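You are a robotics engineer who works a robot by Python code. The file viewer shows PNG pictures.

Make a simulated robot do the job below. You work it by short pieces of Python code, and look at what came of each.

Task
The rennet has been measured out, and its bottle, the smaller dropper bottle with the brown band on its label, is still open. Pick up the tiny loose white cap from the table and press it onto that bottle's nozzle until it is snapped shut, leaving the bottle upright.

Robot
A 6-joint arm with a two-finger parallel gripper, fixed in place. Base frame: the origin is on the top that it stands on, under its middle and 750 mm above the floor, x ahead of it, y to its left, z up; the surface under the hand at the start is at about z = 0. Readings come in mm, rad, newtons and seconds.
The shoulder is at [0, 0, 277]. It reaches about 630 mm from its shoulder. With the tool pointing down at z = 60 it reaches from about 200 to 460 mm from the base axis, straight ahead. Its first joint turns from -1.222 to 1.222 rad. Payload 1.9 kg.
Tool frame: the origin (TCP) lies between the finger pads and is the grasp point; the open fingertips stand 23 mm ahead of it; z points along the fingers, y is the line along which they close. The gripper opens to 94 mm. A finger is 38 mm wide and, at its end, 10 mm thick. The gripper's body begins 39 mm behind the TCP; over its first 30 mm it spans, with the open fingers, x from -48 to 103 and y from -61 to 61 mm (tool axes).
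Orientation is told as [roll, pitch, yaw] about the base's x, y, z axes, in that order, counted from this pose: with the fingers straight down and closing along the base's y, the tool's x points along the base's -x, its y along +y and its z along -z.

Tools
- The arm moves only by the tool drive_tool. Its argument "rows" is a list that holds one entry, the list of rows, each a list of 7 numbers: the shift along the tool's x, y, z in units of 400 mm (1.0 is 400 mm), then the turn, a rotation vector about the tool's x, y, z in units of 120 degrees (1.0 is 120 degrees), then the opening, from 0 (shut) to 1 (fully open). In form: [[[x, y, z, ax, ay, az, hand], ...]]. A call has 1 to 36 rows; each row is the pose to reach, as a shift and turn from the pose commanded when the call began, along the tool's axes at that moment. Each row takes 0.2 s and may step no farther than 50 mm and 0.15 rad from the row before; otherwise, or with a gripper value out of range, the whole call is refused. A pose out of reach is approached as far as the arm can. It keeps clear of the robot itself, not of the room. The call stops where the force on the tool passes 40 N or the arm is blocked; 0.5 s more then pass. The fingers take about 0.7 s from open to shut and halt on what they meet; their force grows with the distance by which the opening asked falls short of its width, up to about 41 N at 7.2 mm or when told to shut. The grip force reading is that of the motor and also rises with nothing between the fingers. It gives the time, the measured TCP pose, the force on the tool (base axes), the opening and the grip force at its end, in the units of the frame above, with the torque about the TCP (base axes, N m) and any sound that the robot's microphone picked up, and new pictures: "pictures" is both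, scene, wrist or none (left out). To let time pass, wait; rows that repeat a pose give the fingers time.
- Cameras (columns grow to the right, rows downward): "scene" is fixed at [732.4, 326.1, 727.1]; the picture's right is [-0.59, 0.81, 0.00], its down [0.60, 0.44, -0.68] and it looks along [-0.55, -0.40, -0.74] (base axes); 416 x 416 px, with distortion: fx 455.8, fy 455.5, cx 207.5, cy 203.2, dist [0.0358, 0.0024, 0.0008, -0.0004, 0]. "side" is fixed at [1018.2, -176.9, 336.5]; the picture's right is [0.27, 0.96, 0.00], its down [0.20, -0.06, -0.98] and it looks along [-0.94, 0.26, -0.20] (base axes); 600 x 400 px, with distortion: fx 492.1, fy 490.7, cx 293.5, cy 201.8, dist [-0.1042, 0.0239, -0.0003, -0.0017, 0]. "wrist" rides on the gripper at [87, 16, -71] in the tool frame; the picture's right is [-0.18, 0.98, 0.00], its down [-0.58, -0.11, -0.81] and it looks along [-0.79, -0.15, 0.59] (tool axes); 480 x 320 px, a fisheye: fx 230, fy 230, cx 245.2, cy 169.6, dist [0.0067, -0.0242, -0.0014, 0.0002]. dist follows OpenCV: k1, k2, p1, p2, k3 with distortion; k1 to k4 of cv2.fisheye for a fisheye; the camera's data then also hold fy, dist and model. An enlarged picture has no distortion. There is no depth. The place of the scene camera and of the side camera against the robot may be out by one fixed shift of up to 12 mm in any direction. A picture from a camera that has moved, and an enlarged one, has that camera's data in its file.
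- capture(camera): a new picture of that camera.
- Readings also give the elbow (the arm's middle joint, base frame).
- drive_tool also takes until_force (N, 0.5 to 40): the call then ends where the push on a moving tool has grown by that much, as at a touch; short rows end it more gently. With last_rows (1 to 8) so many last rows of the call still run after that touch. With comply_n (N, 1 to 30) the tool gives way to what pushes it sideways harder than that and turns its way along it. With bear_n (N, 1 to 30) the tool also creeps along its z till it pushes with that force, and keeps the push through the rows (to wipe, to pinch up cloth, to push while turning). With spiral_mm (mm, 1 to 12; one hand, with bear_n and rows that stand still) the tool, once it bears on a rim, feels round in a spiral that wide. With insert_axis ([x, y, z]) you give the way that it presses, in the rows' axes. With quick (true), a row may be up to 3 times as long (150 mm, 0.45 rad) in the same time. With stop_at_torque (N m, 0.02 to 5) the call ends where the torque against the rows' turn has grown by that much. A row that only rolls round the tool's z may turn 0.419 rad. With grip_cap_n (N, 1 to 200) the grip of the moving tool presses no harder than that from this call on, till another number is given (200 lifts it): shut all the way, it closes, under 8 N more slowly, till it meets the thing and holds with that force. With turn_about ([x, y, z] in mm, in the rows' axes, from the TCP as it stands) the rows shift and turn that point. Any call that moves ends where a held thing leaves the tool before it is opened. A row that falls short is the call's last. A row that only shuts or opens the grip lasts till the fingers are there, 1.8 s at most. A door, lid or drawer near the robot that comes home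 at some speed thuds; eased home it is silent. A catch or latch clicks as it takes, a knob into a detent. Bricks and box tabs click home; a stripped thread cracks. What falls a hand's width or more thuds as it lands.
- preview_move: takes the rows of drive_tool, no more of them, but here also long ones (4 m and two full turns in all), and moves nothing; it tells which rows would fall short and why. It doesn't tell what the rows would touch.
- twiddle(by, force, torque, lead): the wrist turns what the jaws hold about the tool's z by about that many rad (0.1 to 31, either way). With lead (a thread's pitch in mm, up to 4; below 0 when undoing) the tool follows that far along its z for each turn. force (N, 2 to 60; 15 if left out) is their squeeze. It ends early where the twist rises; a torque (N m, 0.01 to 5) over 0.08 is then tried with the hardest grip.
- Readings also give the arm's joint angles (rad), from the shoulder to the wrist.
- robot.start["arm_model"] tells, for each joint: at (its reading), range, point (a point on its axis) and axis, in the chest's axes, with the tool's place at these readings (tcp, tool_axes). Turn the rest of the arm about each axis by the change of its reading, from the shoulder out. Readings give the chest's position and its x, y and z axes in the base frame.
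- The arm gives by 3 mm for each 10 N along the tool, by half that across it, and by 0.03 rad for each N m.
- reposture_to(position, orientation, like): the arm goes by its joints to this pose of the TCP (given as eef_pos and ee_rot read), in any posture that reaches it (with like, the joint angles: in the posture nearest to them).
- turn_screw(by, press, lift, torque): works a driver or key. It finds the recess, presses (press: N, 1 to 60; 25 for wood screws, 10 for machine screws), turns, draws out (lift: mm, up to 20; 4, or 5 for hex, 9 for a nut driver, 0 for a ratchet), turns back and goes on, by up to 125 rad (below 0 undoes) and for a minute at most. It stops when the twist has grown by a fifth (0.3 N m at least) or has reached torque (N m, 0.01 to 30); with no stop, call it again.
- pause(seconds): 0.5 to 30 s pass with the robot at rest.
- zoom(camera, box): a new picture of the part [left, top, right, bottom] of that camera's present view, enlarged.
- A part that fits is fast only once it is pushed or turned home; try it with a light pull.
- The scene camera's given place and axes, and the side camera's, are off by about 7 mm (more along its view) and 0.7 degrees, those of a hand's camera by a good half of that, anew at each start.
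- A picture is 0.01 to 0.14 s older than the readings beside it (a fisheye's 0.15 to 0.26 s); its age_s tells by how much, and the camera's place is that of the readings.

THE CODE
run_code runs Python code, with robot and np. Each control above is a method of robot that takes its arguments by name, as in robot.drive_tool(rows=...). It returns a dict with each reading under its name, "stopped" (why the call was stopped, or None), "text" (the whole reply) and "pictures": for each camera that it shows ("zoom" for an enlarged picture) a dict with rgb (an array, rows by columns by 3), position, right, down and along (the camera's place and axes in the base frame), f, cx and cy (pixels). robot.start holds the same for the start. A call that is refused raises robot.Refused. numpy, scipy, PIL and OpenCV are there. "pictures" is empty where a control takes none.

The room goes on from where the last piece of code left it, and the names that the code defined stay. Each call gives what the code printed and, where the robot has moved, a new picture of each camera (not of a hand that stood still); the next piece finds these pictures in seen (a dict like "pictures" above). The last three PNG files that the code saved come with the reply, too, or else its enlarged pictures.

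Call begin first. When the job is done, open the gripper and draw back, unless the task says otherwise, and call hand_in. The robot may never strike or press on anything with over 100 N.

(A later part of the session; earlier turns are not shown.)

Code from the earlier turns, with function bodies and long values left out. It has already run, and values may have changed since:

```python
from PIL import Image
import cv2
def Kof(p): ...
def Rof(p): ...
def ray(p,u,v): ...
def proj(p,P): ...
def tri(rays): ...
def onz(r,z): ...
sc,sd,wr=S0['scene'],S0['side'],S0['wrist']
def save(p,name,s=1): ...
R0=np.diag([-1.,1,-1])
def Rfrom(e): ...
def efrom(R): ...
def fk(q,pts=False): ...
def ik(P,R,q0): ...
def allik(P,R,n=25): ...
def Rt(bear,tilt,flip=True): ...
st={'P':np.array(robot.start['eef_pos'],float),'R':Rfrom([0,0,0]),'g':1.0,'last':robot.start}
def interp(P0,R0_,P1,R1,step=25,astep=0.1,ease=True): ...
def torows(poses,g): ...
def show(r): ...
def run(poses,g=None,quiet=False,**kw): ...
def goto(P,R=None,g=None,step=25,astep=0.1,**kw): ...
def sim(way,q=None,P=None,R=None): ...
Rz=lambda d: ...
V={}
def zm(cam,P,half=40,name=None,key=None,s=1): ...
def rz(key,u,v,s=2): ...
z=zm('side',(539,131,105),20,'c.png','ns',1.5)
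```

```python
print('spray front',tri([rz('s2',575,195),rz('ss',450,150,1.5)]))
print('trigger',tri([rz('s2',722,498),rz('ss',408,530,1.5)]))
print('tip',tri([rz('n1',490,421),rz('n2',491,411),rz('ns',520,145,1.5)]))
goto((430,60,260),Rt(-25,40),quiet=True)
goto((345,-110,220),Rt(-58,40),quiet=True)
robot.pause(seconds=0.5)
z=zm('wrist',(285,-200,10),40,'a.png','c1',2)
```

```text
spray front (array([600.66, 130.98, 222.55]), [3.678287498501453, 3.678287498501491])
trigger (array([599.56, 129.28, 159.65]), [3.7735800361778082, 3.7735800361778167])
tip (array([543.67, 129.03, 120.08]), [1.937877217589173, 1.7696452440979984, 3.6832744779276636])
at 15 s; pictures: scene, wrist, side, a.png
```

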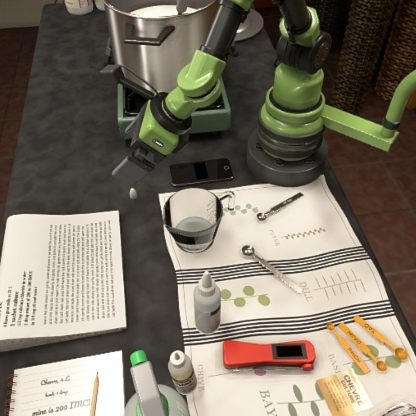

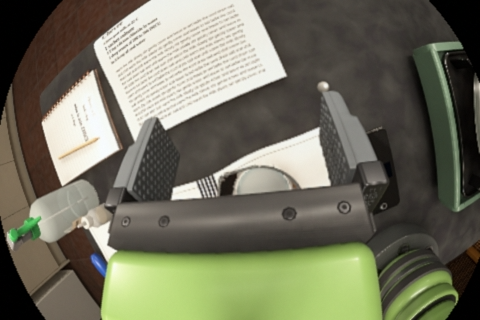

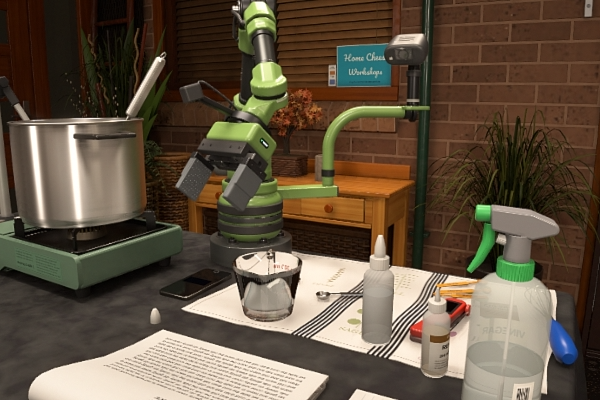

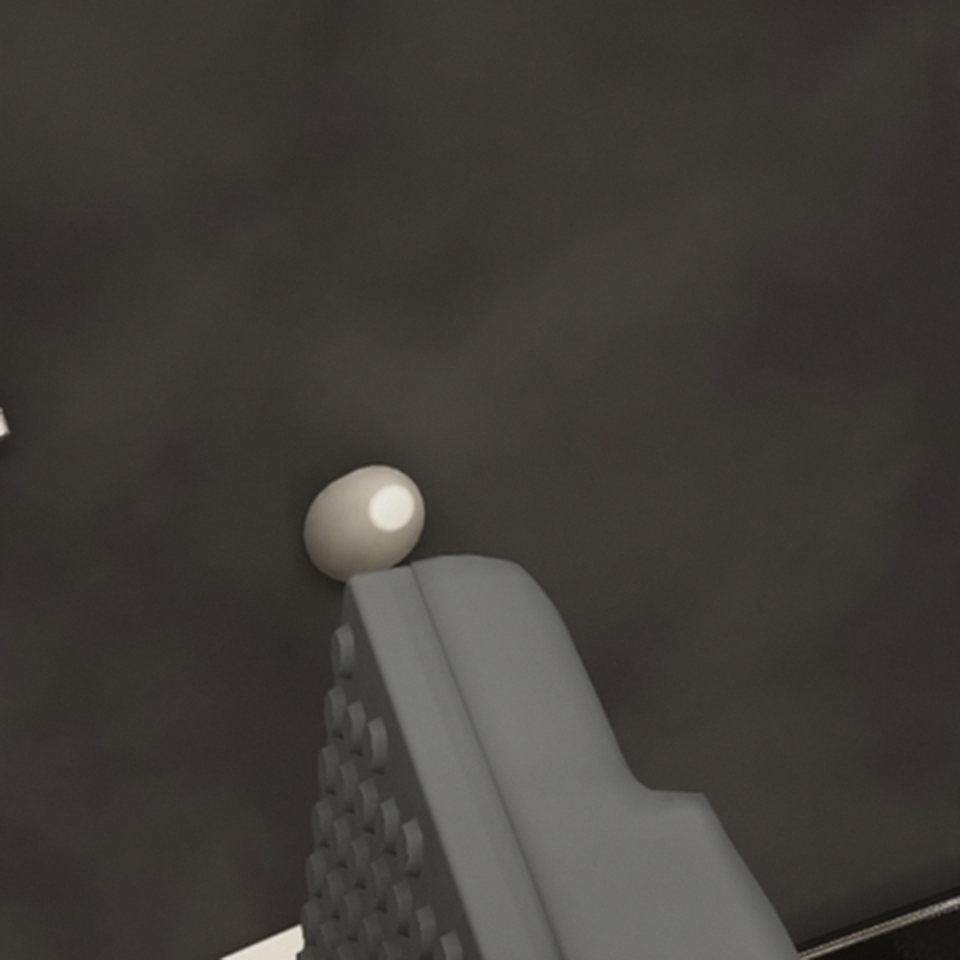

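```python
print('pot handle',tri([ray(sc,126,41),ray(sd,76,136)]),tri([ray(sc,160,43),ray(sd,135,135)]))
print('cap top est',onz(rz('c1',391,507),22))
way=[((300,-170,170),Rt(-65,45)),((285,-200,100),Rt(-65,45)),((285,-200,31),Rt(-65,45)),((285,-200,150),Rt(-65,45)),((345,-110,230),Rt(-55,45)),((430,60,260),Rt(-25,45)),((500,128,230),Rt(-10,45)),((540,128,170),Rt(-10,45)),((540,128,130),Rt(-10,45))]
sim(way)
goto((300,-170,170),Rt(-65,45))
robot.pause(seconds=0.5)
z=zm('wrist',(285,-200,10),40,'a.png','c2',2)
```

```text
pot handle (array([ 142.86, -305.66,  278.14]), [2.5013008457076045, 2.5013008457075303]) (array([ 133.1 , -217.57,  285.96]), [9.446024559076246, 9.446024559076328])
cap top est [ 292.5  -201.88   22.  ]
[ 300. -170.  170.] [ 0.24  0.62  0.    2.19 -2.1   0.72 -0.63] maxstep 0.11 err 0.0 min|q6| 0.66
[ 285. -200.  100.] [ 0.37  0.89  0.    2.19 -2.56  0.86 -0.29] maxstep 0.09 err 0.0 min|q6| 0.74
[ 285. -200.   31.] [ 0.37  1.18  0.    2.06 -2.71  1.   -0.18] maxstep 0.06 err 0.0 min|q6| 0.90
[ 285. -200.  150.] [ 0.37  0.69  0.    2.22 -2.37  0.74 -0.46] maxstep 0.07 err 0.0 min|q6| 0.74
[ 345. -110.  230.] [ 0.05  0.46  0.    2.04 -1.61  0.7  -1.17] maxstep 0.09 err 0.0 min|q6| 0.67
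[430.  60. 260.] [-0.33  0.59  0.    1.61 -1.24  0.69 -1.75] maxstep 0.06 err 0.0 min|q6| 0.69
[500. 128. 230.] [-0.37  0.91  0.    1.11 -0.94  0.64 -2.2 ] maxstep 0.09 err 0.0 min|q6| 0.63
[540. 128. 170.] [-0.34  1.24  0.    0.7  -0.84  0.69 -2.36] maxstep 0.12 err 0.0 min|q6| 0.64
[540. 128. 130.] [-0.34  1.33  0.    0.68 -0.91  0.62 -2.25] maxstep 0.04 err 0.0 min|q6| 0.62
{'time_s': 16.1, 'eef_pos': [300.0, -171.5, 170.2], 'ee_rot': [-0.007, 0.783, 2.009], 'force': [0.3, 0.0, -0.3], 'wrist_torque': [0.0, -0.03, -0.03], 'width': 93.7, 'grip_force': 0.0, 'joint angles': [0.25, 0.623, 0.0, 2.196, -2.115, 0.717, -0.614], 'stopped': None}
  > joints allow a turn about the tool's z of: [3.491, -2.269]
at 17 s; pictures: scene, wrist, side, a.png
```

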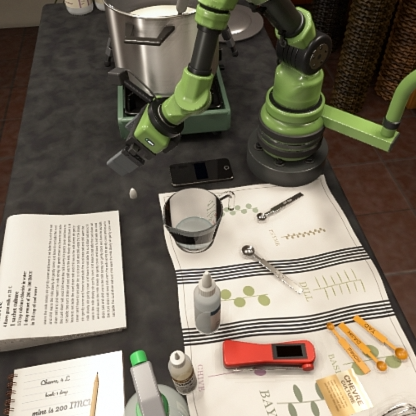

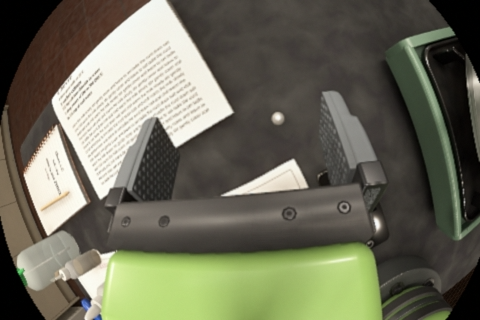

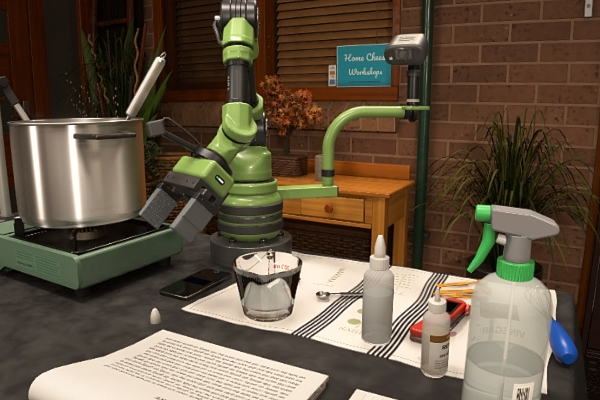

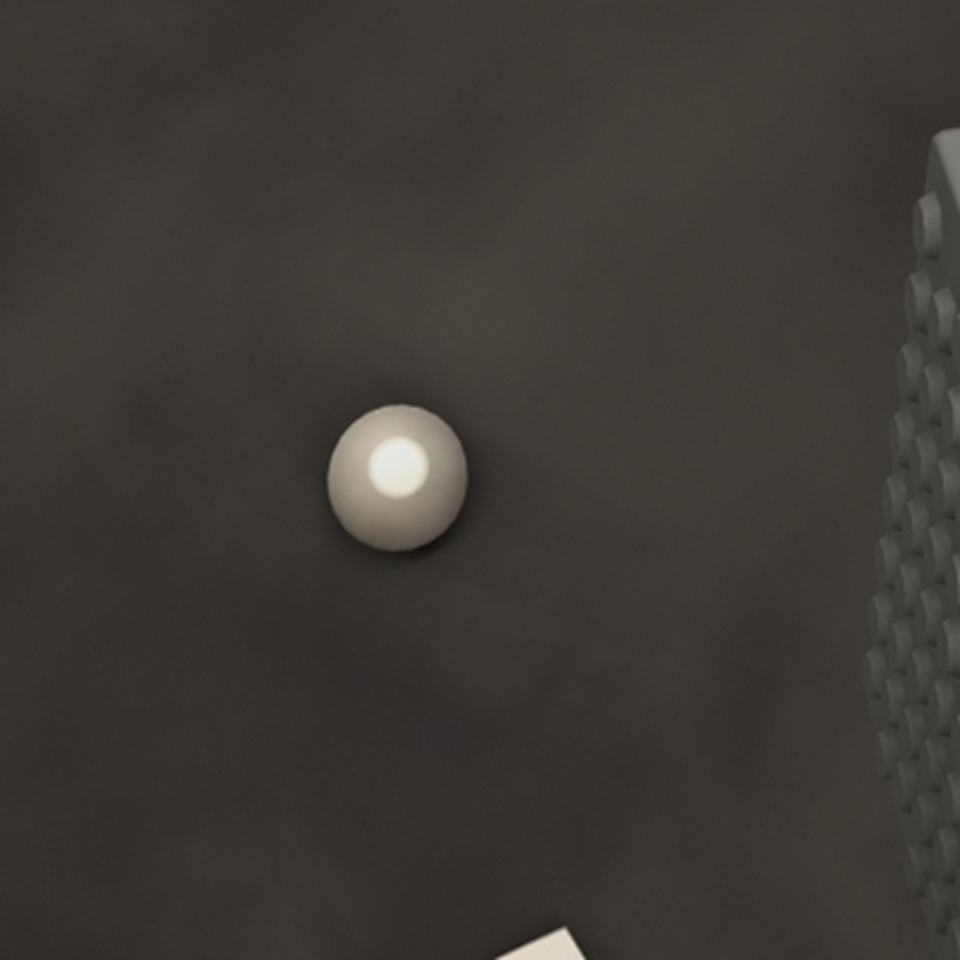

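```python
print('cap top',tri([rz('c1',391,507),rz('c2',398,467)]))
def tcp(r=None):
    r=r or st['last']; return np.array(r['eef_pos'],float),Rfrom(r['ee_rot'])
def T2B(p):
    P,R=tcp(); return P+R@np.array(p,float)
def settle(t=0.5):
    st['last']=robot.pause(seconds=t); return st['last']
goto((292,-200,110),Rt(-65,45)); settle()
TP={}
def zk(cam,P,half,name,key,s=2):
    z=zm(cam,P,half,name,key,s); TP[key]=(*tcp(),st['last']['width']); return z
z=zk('wrist',(292,-202,22),40,None,'c3')
goto(st['P'],g=0.4); settle()
z=zk('wrist',T2B((0,0,23)),70,'a.png','f40')
from PIL import ImageDraw
def mark(z,pts,name,s=2,lines=()):
    im=Image.fromarray(z['rgb']); im=im.resize((int(im.width*s),int(im.height*s)),Image.LANCZOS); d=ImageDraw.Draw(im)
    for P in pts:
        u,v=(proj(z,P)+.5)*s-.5; d.line([u-6,v,u+6,v],fill=(255,0,0)); d.line([u,v-6,u,v+6],fill=(255,0,0))
    for L in lines:
        d.line([tuple((proj(z,P)+.5)*s-.5) for P in L],fill=(0,255,255))
    im.save(name)
def padlines():
    w=st['last']['width']/2
    return [[T2B(p) for p in [(19,s*w,-25),(19,s*w,23),(-19,s*w,23),(-19,s*w,-25)]] for s in (1,-1)]
mark(z,[],'a.png',2,padlines())
save(V['c3'],'b.png',2)
z=zk('side',T2B((0,0,0)),40,None,'fs'); mark(z,[],'c.png',1.5,padlines())
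```

```text
cap top (array([ 292.12, -202.61,   19.08]), [0.1526741952386937, 0.15267419523868714])
{'time_s': 17.8, 'eef_pos': [292.0, -200.7, 109.6], 'ee_rot': [-0.007, 0.787, 2.008], 'force': [0.6, 0.5, -0.2], 'wrist_torque': [-0.01, -0.02, 0.0], 'width': 93.7, 'grip_force': 0.1, 'joint angles': [0.37, 0.864, 0.0, 2.162, -2.51, 0.819, -0.33], 'stopped': None}
  > joints allow a turn about the tool's z of: [3.316, -2.618]
{'time_s': 19.1, 'eef_pos': [291.9, -199.9, 108.4], 'ee_rot': [-0.004, 0.785, 2.005], 'force': [0.6, 0.4, -0.1], 'wrist_torque': [0.04, 0.0, 0.0], 'width': 37.6, 'grip_force': 0.0, 'joint angles': [0.372, 0.864, 0.0, 2.164, -2.513, 0.82, -0.328], 'stopped': None}
  > mean force: [0.05, -0.01, 0.38]
  > joints allow a turn about the tool's z of: [3.316, -2.618]
at 20 s; pictures: scene, wrist, side, a.png, b.png, c.png
```

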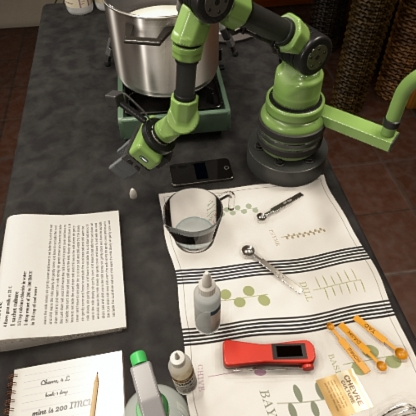

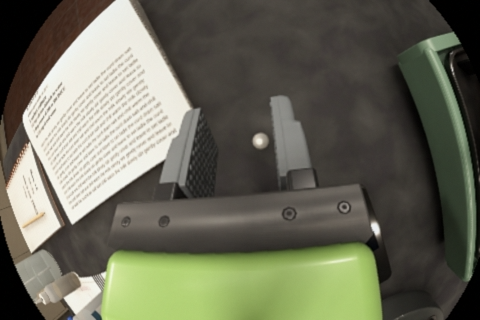

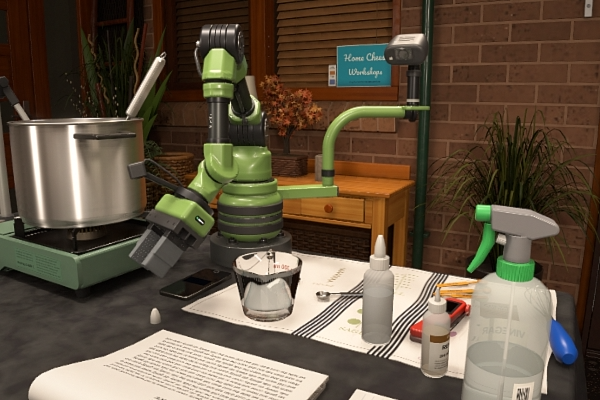

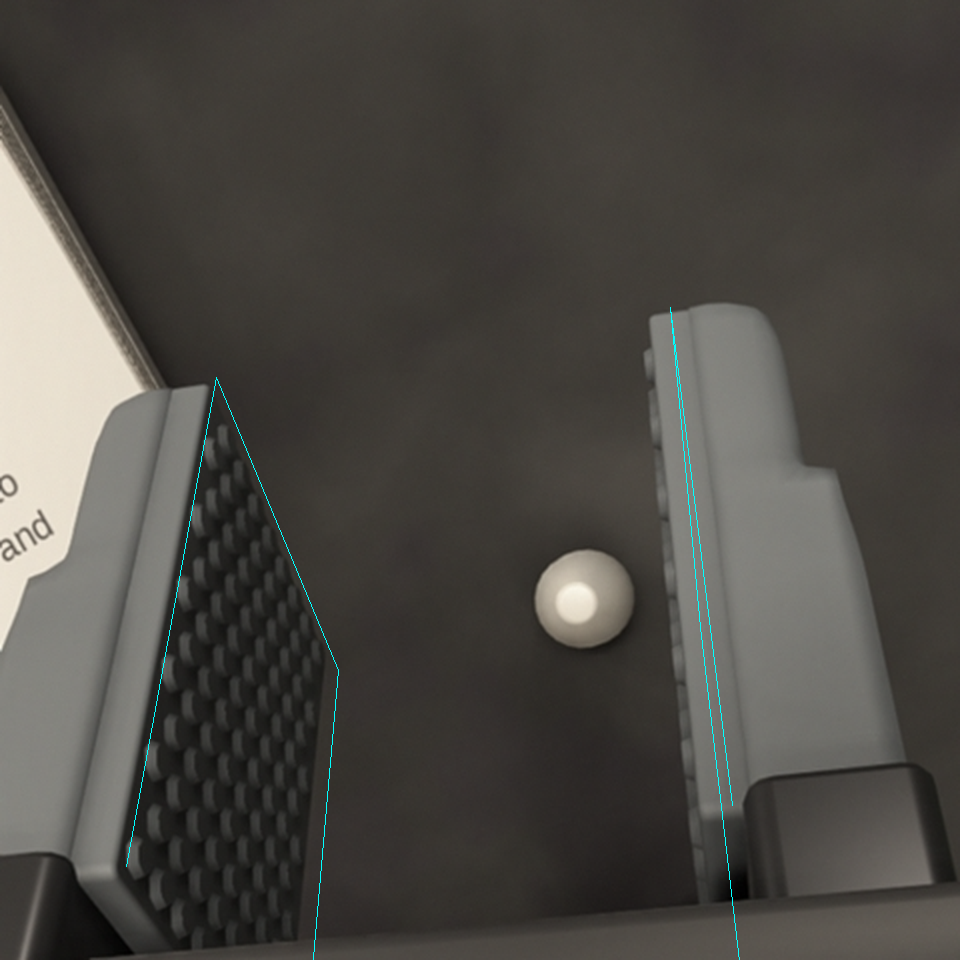

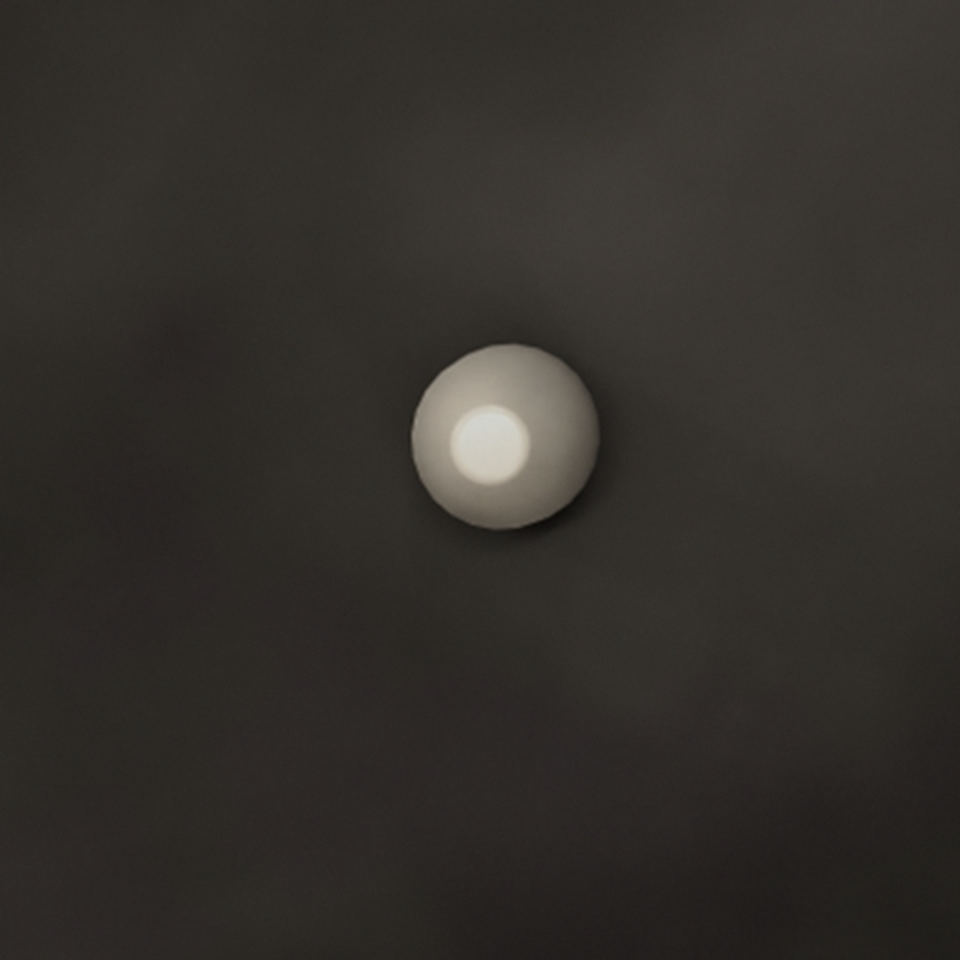

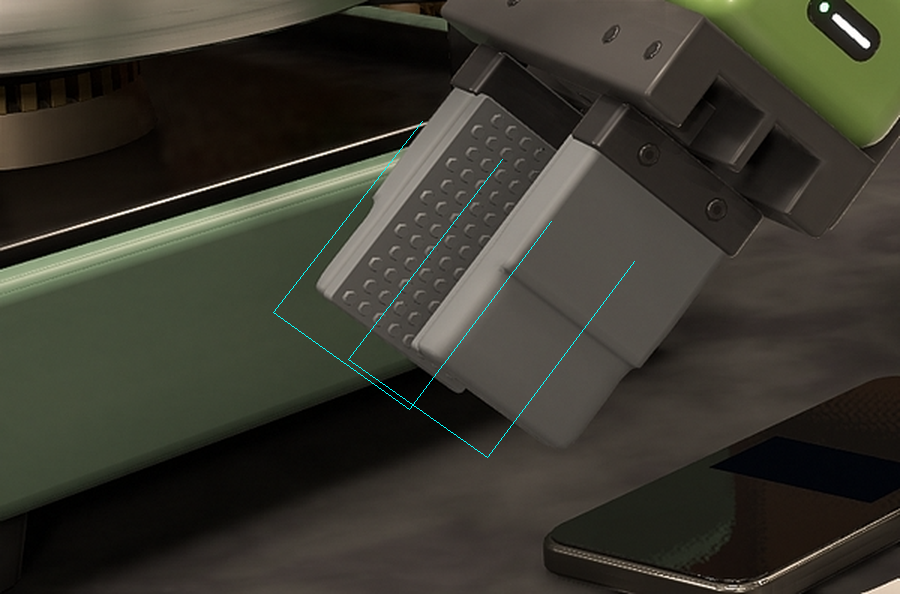

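```python
def blob(z,guess,rad=30):
    g=z['rgb'].astype(float).mean(2); u,v=guess
    yy,xx=np.mgrid[:g.shape[0],:g.shape[1]]
    m=(xx-u)**2+(yy-v)**2<rad**2
    mx=np.percentile(g[m],99)
    b=((g>mx-22)&m).astype(np.uint8)
    n,lab,stt,cen=cv2.connectedComponentsWithStats(b); k=1+np.argmax(stt[1:,4])
    return cen[k],2*np.sqrt(stt[k,4]/np.pi)
capT=np.array([292.1,-202.6,20])
Rp=Rt(-65,45); fw=np.array([np.cos(np.radians(-65)),np.sin(np.radians(-65)),0]); lf=np.array([-fw[1],fw[0],0])
for k,(a,b) in {'c4':(-35,0),'c5':(10,0),'c6':(-3,0)}.items():
    goto(np.array([capT[0],capT[1],80 if k!='c6' else 62])+a*fw+b*lf,Rp,quiet=True); settle()
    zk('wrist',capT,30,None,k)
rays=[]
for k in ['c2','c3','f40','c4','c5','c6']:
    c,dm=blob(V[k],proj(V[k],capT),45); rays.append(ray(V[k],*c)); print(k,c,dm,proj(V[k],capT))
capT,e=tri(rays); print(capT,np.array(e))
mark(V['c4'],[capT],'a.png');mark(V['c6'],[capT],'b.png',2,padlines())
z=zk('side',(292,-205,30),25,'c.png','cs',1.5)
```

```text
c2 [198.21 232.38] 27.221781995965376 [199.07 233.71]
c3 [243.74 220.74] 35.878199226372125 [237.71 239.67]
f40 [287.43 300.05] 18.5067943613625 [284.39 310.34]
c4 [248.45 239.22] 51.27611198090307 [237.96 249.58]
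c5 [237.05 211.03] 41.41320642932957 [238.38 240.42]
c6 [243.46 216.  ] 43.59984679204272 [238.24 243.41]
[ 292.91 -204.41   10.27] [1.08 0.65 0.69 0.41 0.78 0.36]
at 24 s; pictures: scene, wrist, side, a.png, b.png, c.png
```

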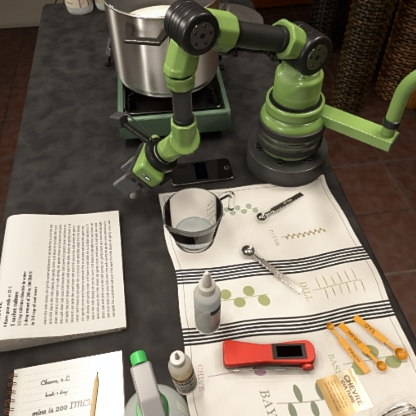

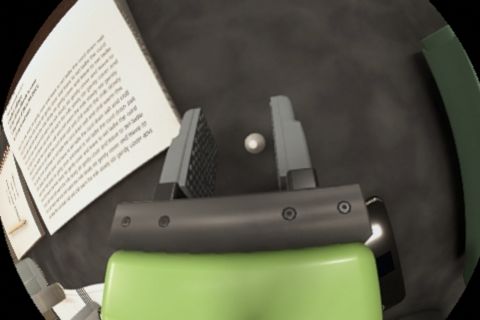

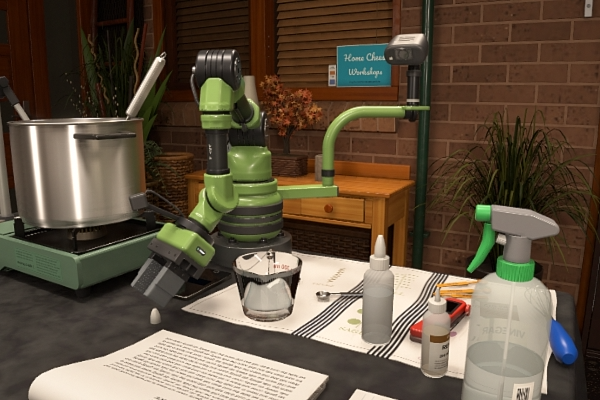

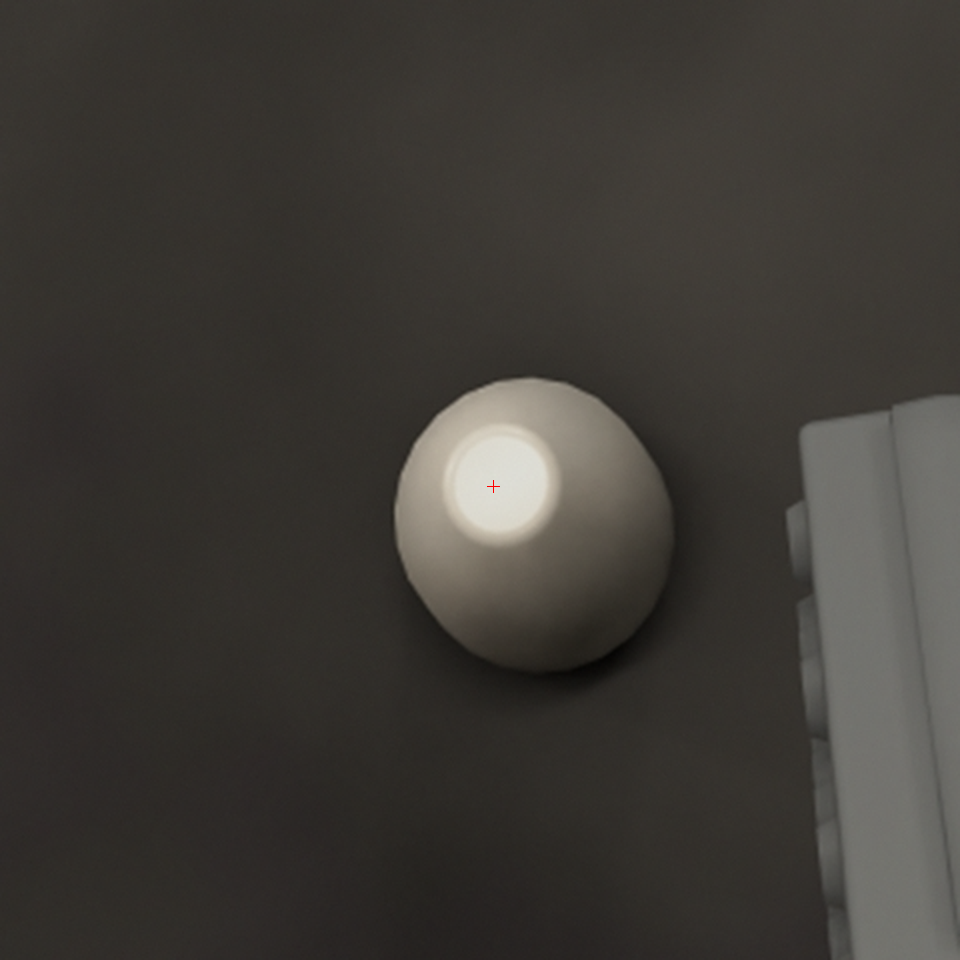

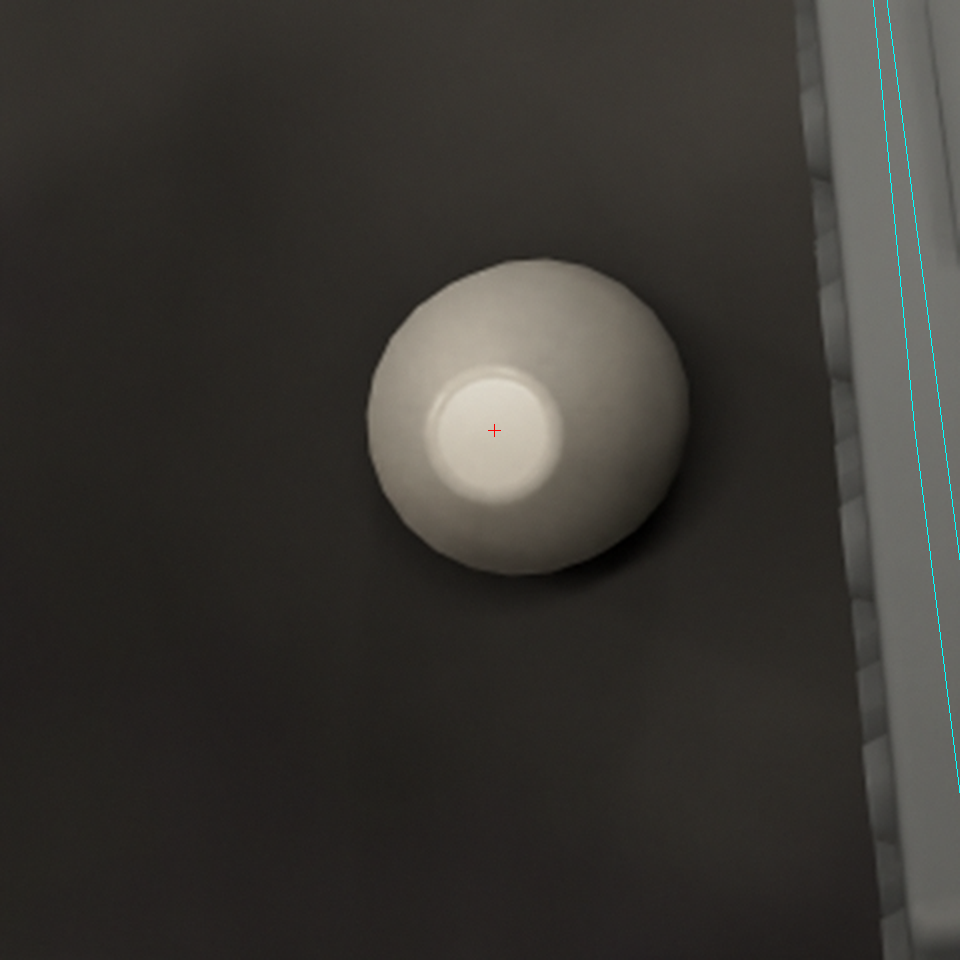

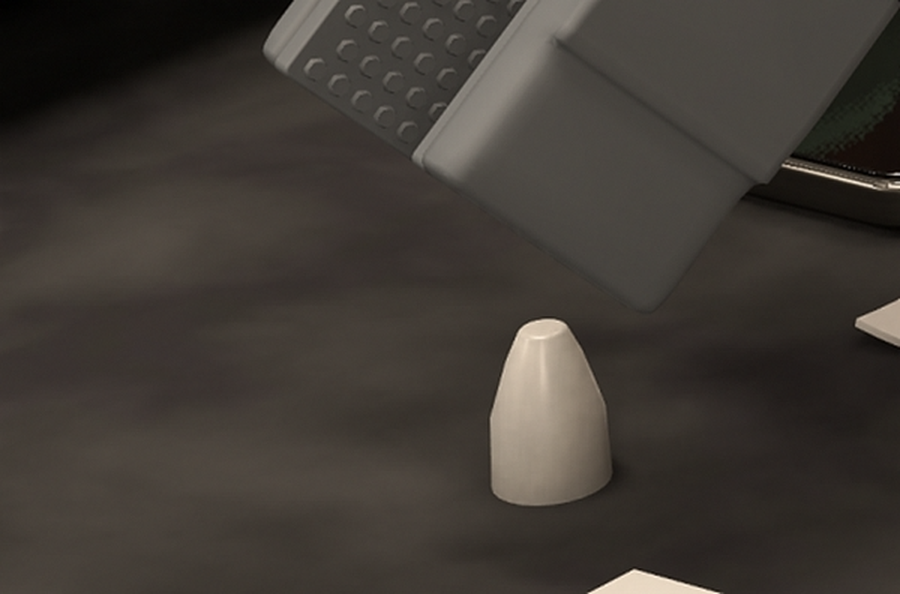

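```python
for k,r_ in zip(['c2','c3','f40','c4','c5','c6'],rays): print(k,onz(r_,22),TP.get(k,[0])[0],V[k]['position'])
z=V['cs']; 
top=ray(z,(543+.5)/1.5-.5,(329+.5)/1.5-.5); bl=rz('cs',492,488,1.5); br=rz('cs',611,473,1.5)
def onx(r,x): o,d=r; return o+d*(x-o[0])/d[0]
print(onx(top,292),onx(bl,292),onx(br,292))
C=onz(rays[-1],22)
# corner offset
off=Rp@np.array([-19,0,23.]); print('corner off',off)
tgt=C-off; tgt[:2]+= (-1.0*lf)[:2]*0
goto([tgt[0],tgt[1],40],Rp,step=8); settle()
z=zk('wrist',C,40,None,'c7'); mark(z,[C,T2B((-19,0,23))],'a.png',2,padlines())
z=zk('side',(292,-205,20),25,'b.png','cs2',1.5)
z=zk('scene',(280,-205,15),25,'c.png','cc2',2)
```

```text
c2 [ 292.35 -202.67   22.  ] 0 [ 289.6 -186.2  281.4]
c3 [ 292.01 -205.71   22.  ] [ 291.9 -200.   108.4] [ 280.9 -217.4  221.4]
f40 [ 292.08 -205.77   22.  ] [ 291.9 -199.9  108.4] [ 280.9 -217.3  221.4]
c4 [ 291.1  -203.65   22.  ] [ 277.  -169.5   79.9] [ 265.9 -186.7  191.5]
c5 [ 293.02 -205.58   22.  ] [ 296.1 -211.8   79.7] [ 285.8 -229.4  191.4]
c6 [ 292.24 -205.14   22.  ] [ 291.2 -200.9   62. ] [ 279.8 -217.4  174.6]
[ 292.   -193.87   23.41] [ 292.   -201.6     1.76] [ 292.   -186.34    1.93]
corner off [  1.2   -2.56 -29.7 ]
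{'time_s': 24.7, 'eef_pos': [291.3, -202.7, 39.8], 'ee_rot': [-0.005, 0.786, 2.006], 'force': [0.8, 0.3, 1.0], 'wrist_torque': [0.01, 0.01, 0.02], 'width': 37.6, 'grip_force': 0.1, 'joint angles': [0.382, 1.143, 0.0, 2.046, -2.681, 0.956, -0.204], 'stopped': None}
  > joints allow a turn about the tool's z of: [3.142, -2.793]
at 25 s; pictures: scene, wrist, side, a.png, b.png, c.png
```

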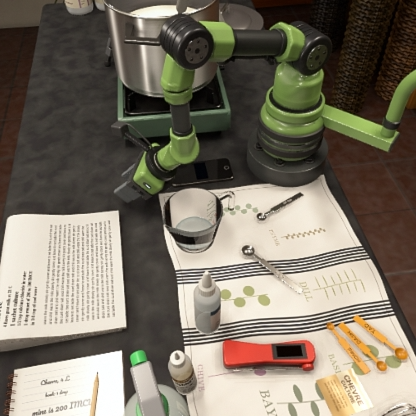

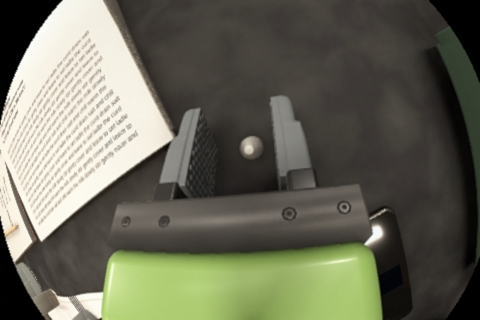

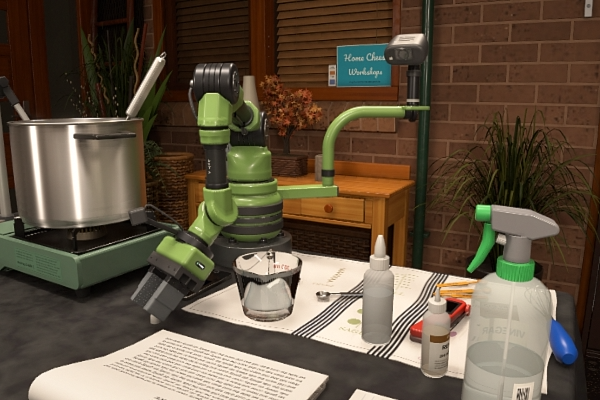

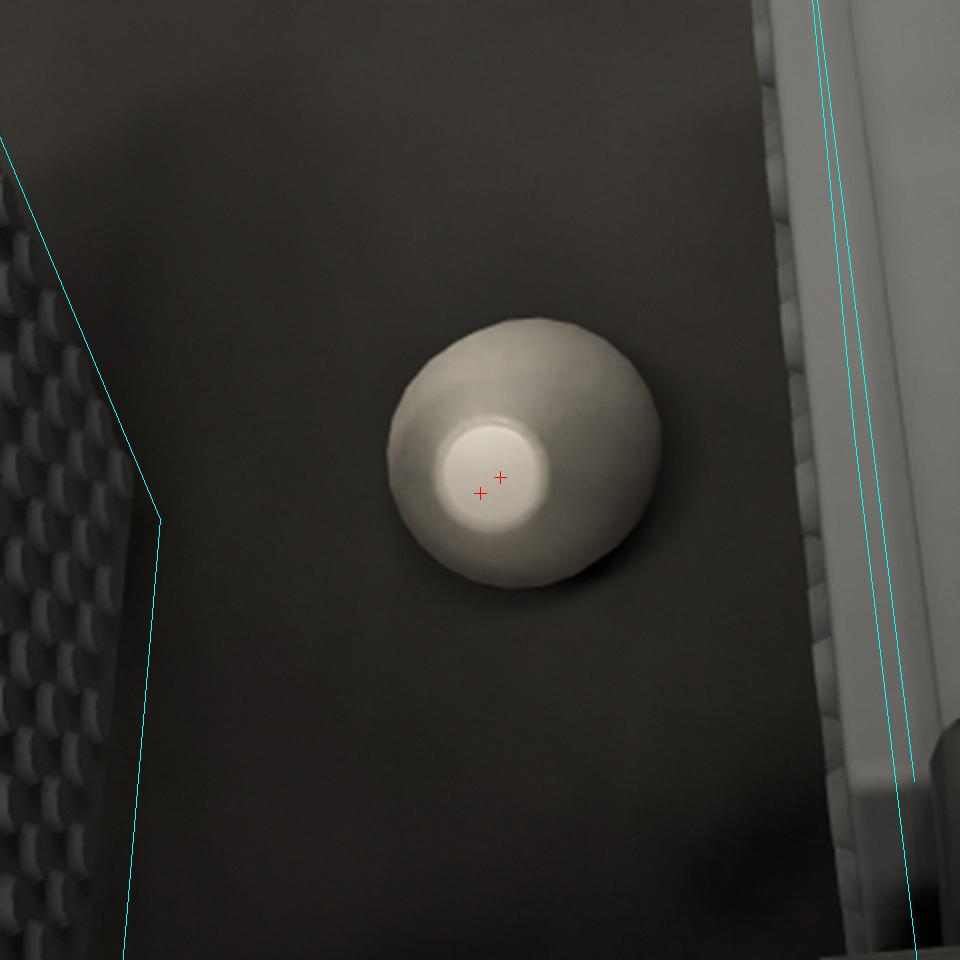

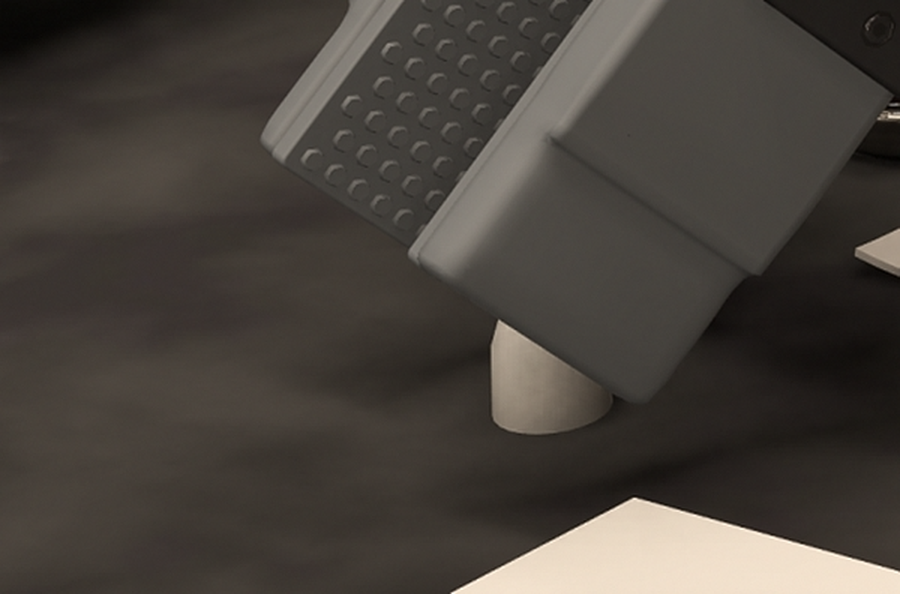

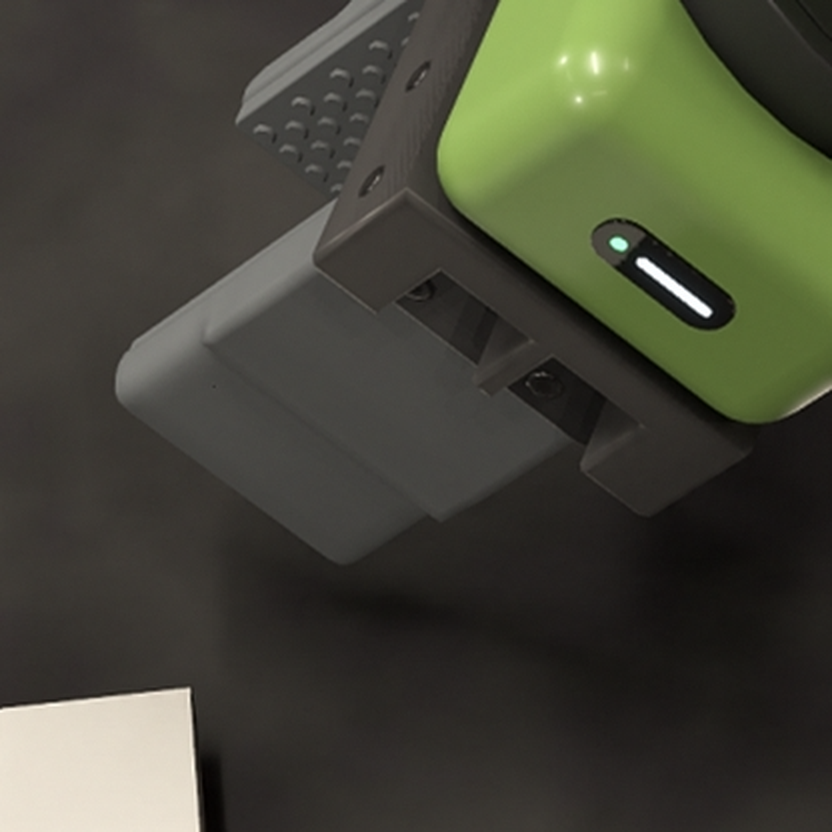

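```python
P=st['P']+2.8*Rp[:,1]-0.5*fw
goto([P[0],P[1],36],Rp,step=3); settle()
r=goto([P[0],P[1],26],Rp,step=1,until_force=2.5)
r=settle(); show(r)
z=zk('wrist',C,40,None,'c8'); mark(z,[],'a.png',2,padlines())
z=zk('side',(292,-205,20),25,'b.png','cs3',1.5)
```

```text
{'time_s': 26.0, 'eef_pos': [287.2, -203.4, 35.7], 'ee_rot': [-0.005, 0.783, 2.009], 'force': [-0.8, -0.6, 0.0], 'wrist_torque': [0.0, -0.02, 0.01], 'width': 37.6, 'grip_force': 0.1, 'joint angles': [0.387, 1.162, 0.0, 2.047, -2.704, 0.974, -0.192], 'stopped': None}
  > joints allow a turn about the tool's z of: [3.142, -2.793]
{'time_s': 28.7, 'eef_pos': [287.8, -203.5, 30.2], 'ee_rot': [-0.005, 0.783, 2.009], 'force': [1.0, -0.9, 0.3], 'wrist_torque': [0.03, -0.02, 0.01], 'width': 37.6, 'grip_force': 0.2, 'joint angles': [0.387, 1.183, 0.0, 2.033, -2.71, 0.983, -0.188], 'stopped': "stopped in row 8: the force on the tool changed by as much as was asked; the commanded pose now lies on the row's line, as far along as the tool got"}
  > joints allow a turn about the tool's z of: [3.142, -2.793]
  > stopped in row 8: the force on the tool changed by as much as was asked; the commanded pose now lies on the row's line, as far along as the tool got
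{'time_s': 29.2, 'eef_pos': [287.8, -203.5, 30.2], 'ee_rot': [-0.005, 0.783, 2.007], 'force': [0.5, 0.3, 0.9], 'wrist_torque': [0.0, 0.03, 0.03], 'width': 37.6, 'grip_force': 0.1, 'joint angles': [0.387, 1.183, 0.0, 2.033, -2.71, 0.983, -0.187], 'stopped': None}
  > mean force: [-0.01, -0.1, 0.45]
at 29 s; pictures: scene, wrist, side, a.png, b.png
```

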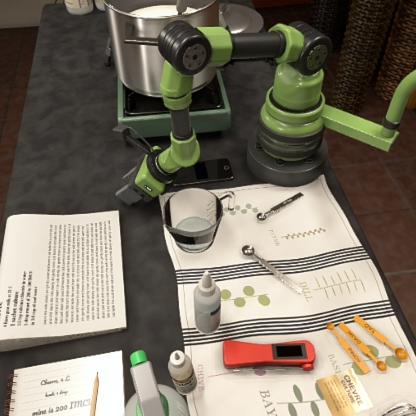

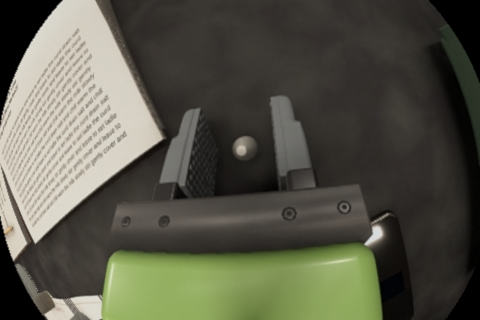

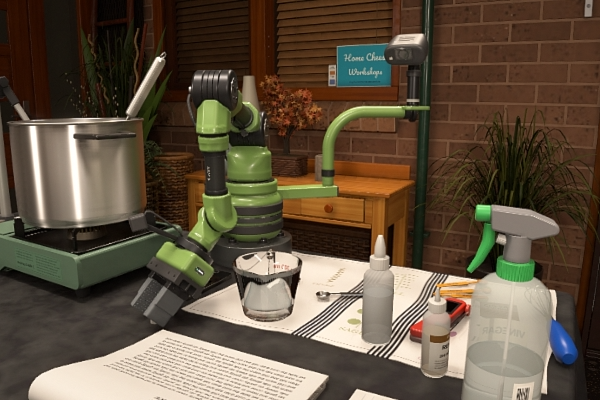

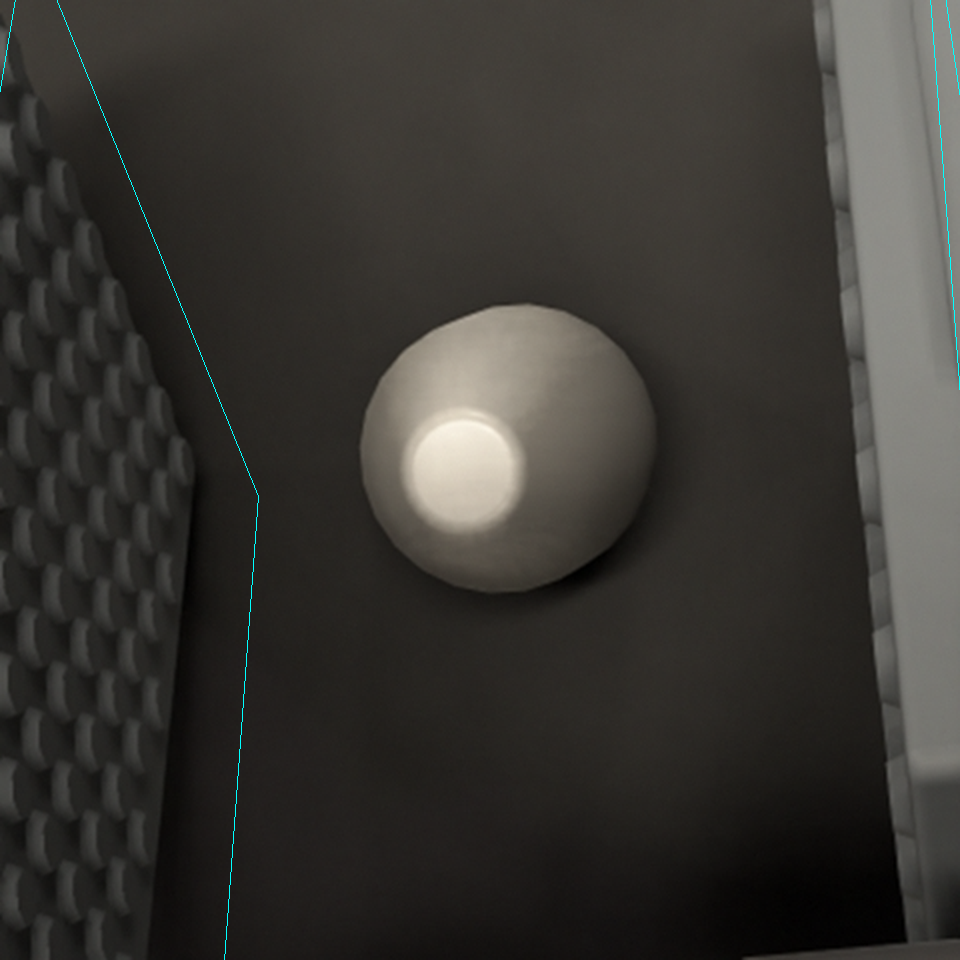

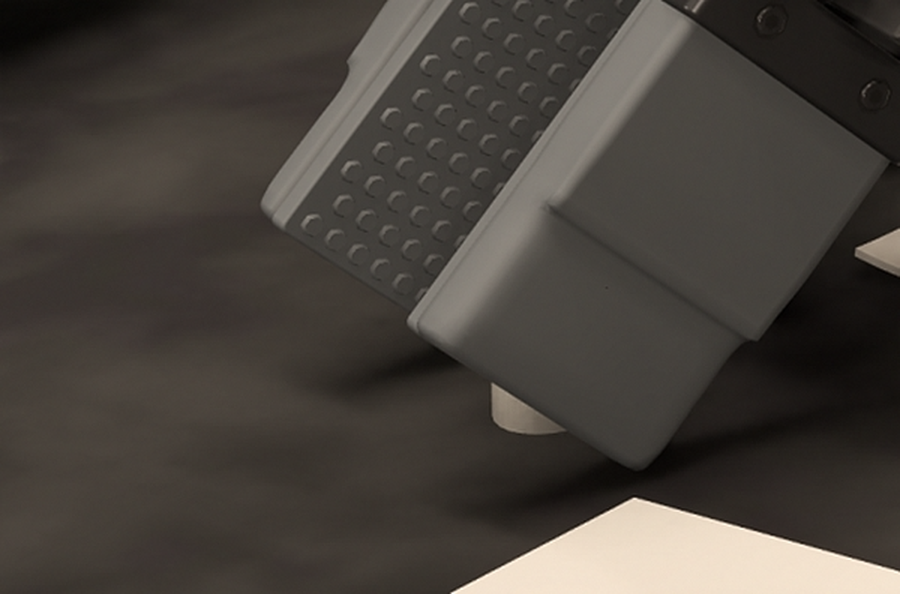

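```python
st['R']=Rp; st['P']=np.array([P[0],P[1],30.0])
goto(st['P']+[0,0,1.0],step=1)
goto(st['P'],g=0.24); 
r=run([(st['P'],Rp)],g=0.0,grip_cap_n=6)
r=settle(1.0); show(r)
z=zk('wrist',T2B((-15,0,19)),40,'a.png','c9')
z=zk('side',(292,-205,20),25,'b.png','cs4',1.5)
```

```text
{'time_s': 29.8, 'eef_pos': [288.8, -203.0, 31.4], 'ee_rot': [-0.005, 0.783, 2.007], 'force': [0.6, 0.3, 0.2], 'wrist_torque': [0.01, -0.01, 0.0], 'width': 37.6, 'grip_force': 0.1, 'joint angles': [0.387, 1.18, 0.0, 2.035, -2.71, 0.981, -0.188], 'stopped': None}
  > joints allow a turn about the tool's z of: [3.142, -2.793]
{'time_s': 30.3, 'eef_pos': [288.9, -202.9, 31.4], 'ee_rot': [-0.005, 0.783, 1.999], 'force': [-0.2, 1.1, 0.2], 'wrist_torque': [0.01, -0.06, 0.02], 'width': 22.3, 'grip_force': 0.0, 'joint angles': [0.384, 1.18, 0.0, 2.032, -2.697, 0.976, -0.19], 'stopped': None}
  > mean force: [0.26, 0.02, -0.47]
  > joints allow a turn about the tool's z of: [3.142, -2.793]
{'time_s': 31.3, 'eef_pos': [288.9, -202.9, 31.4], 'ee_rot': [-0.005, 0.783, 1.999], 'force': [0.1, -0.2, -0.2], 'wrist_torque': [-0.02, 0.02, 0.0], 'width': 14.1, 'grip_force': 5.6, 'joint angles': [0.384, 1.18, 0.0, 2.032, -2.695, 0.976, -0.19], 'stopped': None}
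  > mean force: [-0.04, -0.15, 0.14]
  > joints allow a turn about the tool's z of: [3.142, -2.793]
{'time_s': 32.3, 'eef_pos': [288.9, -202.9, 31.4], 'ee_rot': [-0.005, 0.783, 1.999], 'force': [-0.1, 0.0, 0.1], 'wrist_torque': [-0.03, -0.03, -0.02], 'width': 14.1, 'grip_force': 6.5, 'joint angles': [0.384, 1.18, 0.0, 2.032, -2.695, 0.976, -0.19], 'stopped': None}
  > mean force: [-0.08, -0.01, 0.1]
at 32 s; pictures: scene, wrist, side, a.png, b.png
```

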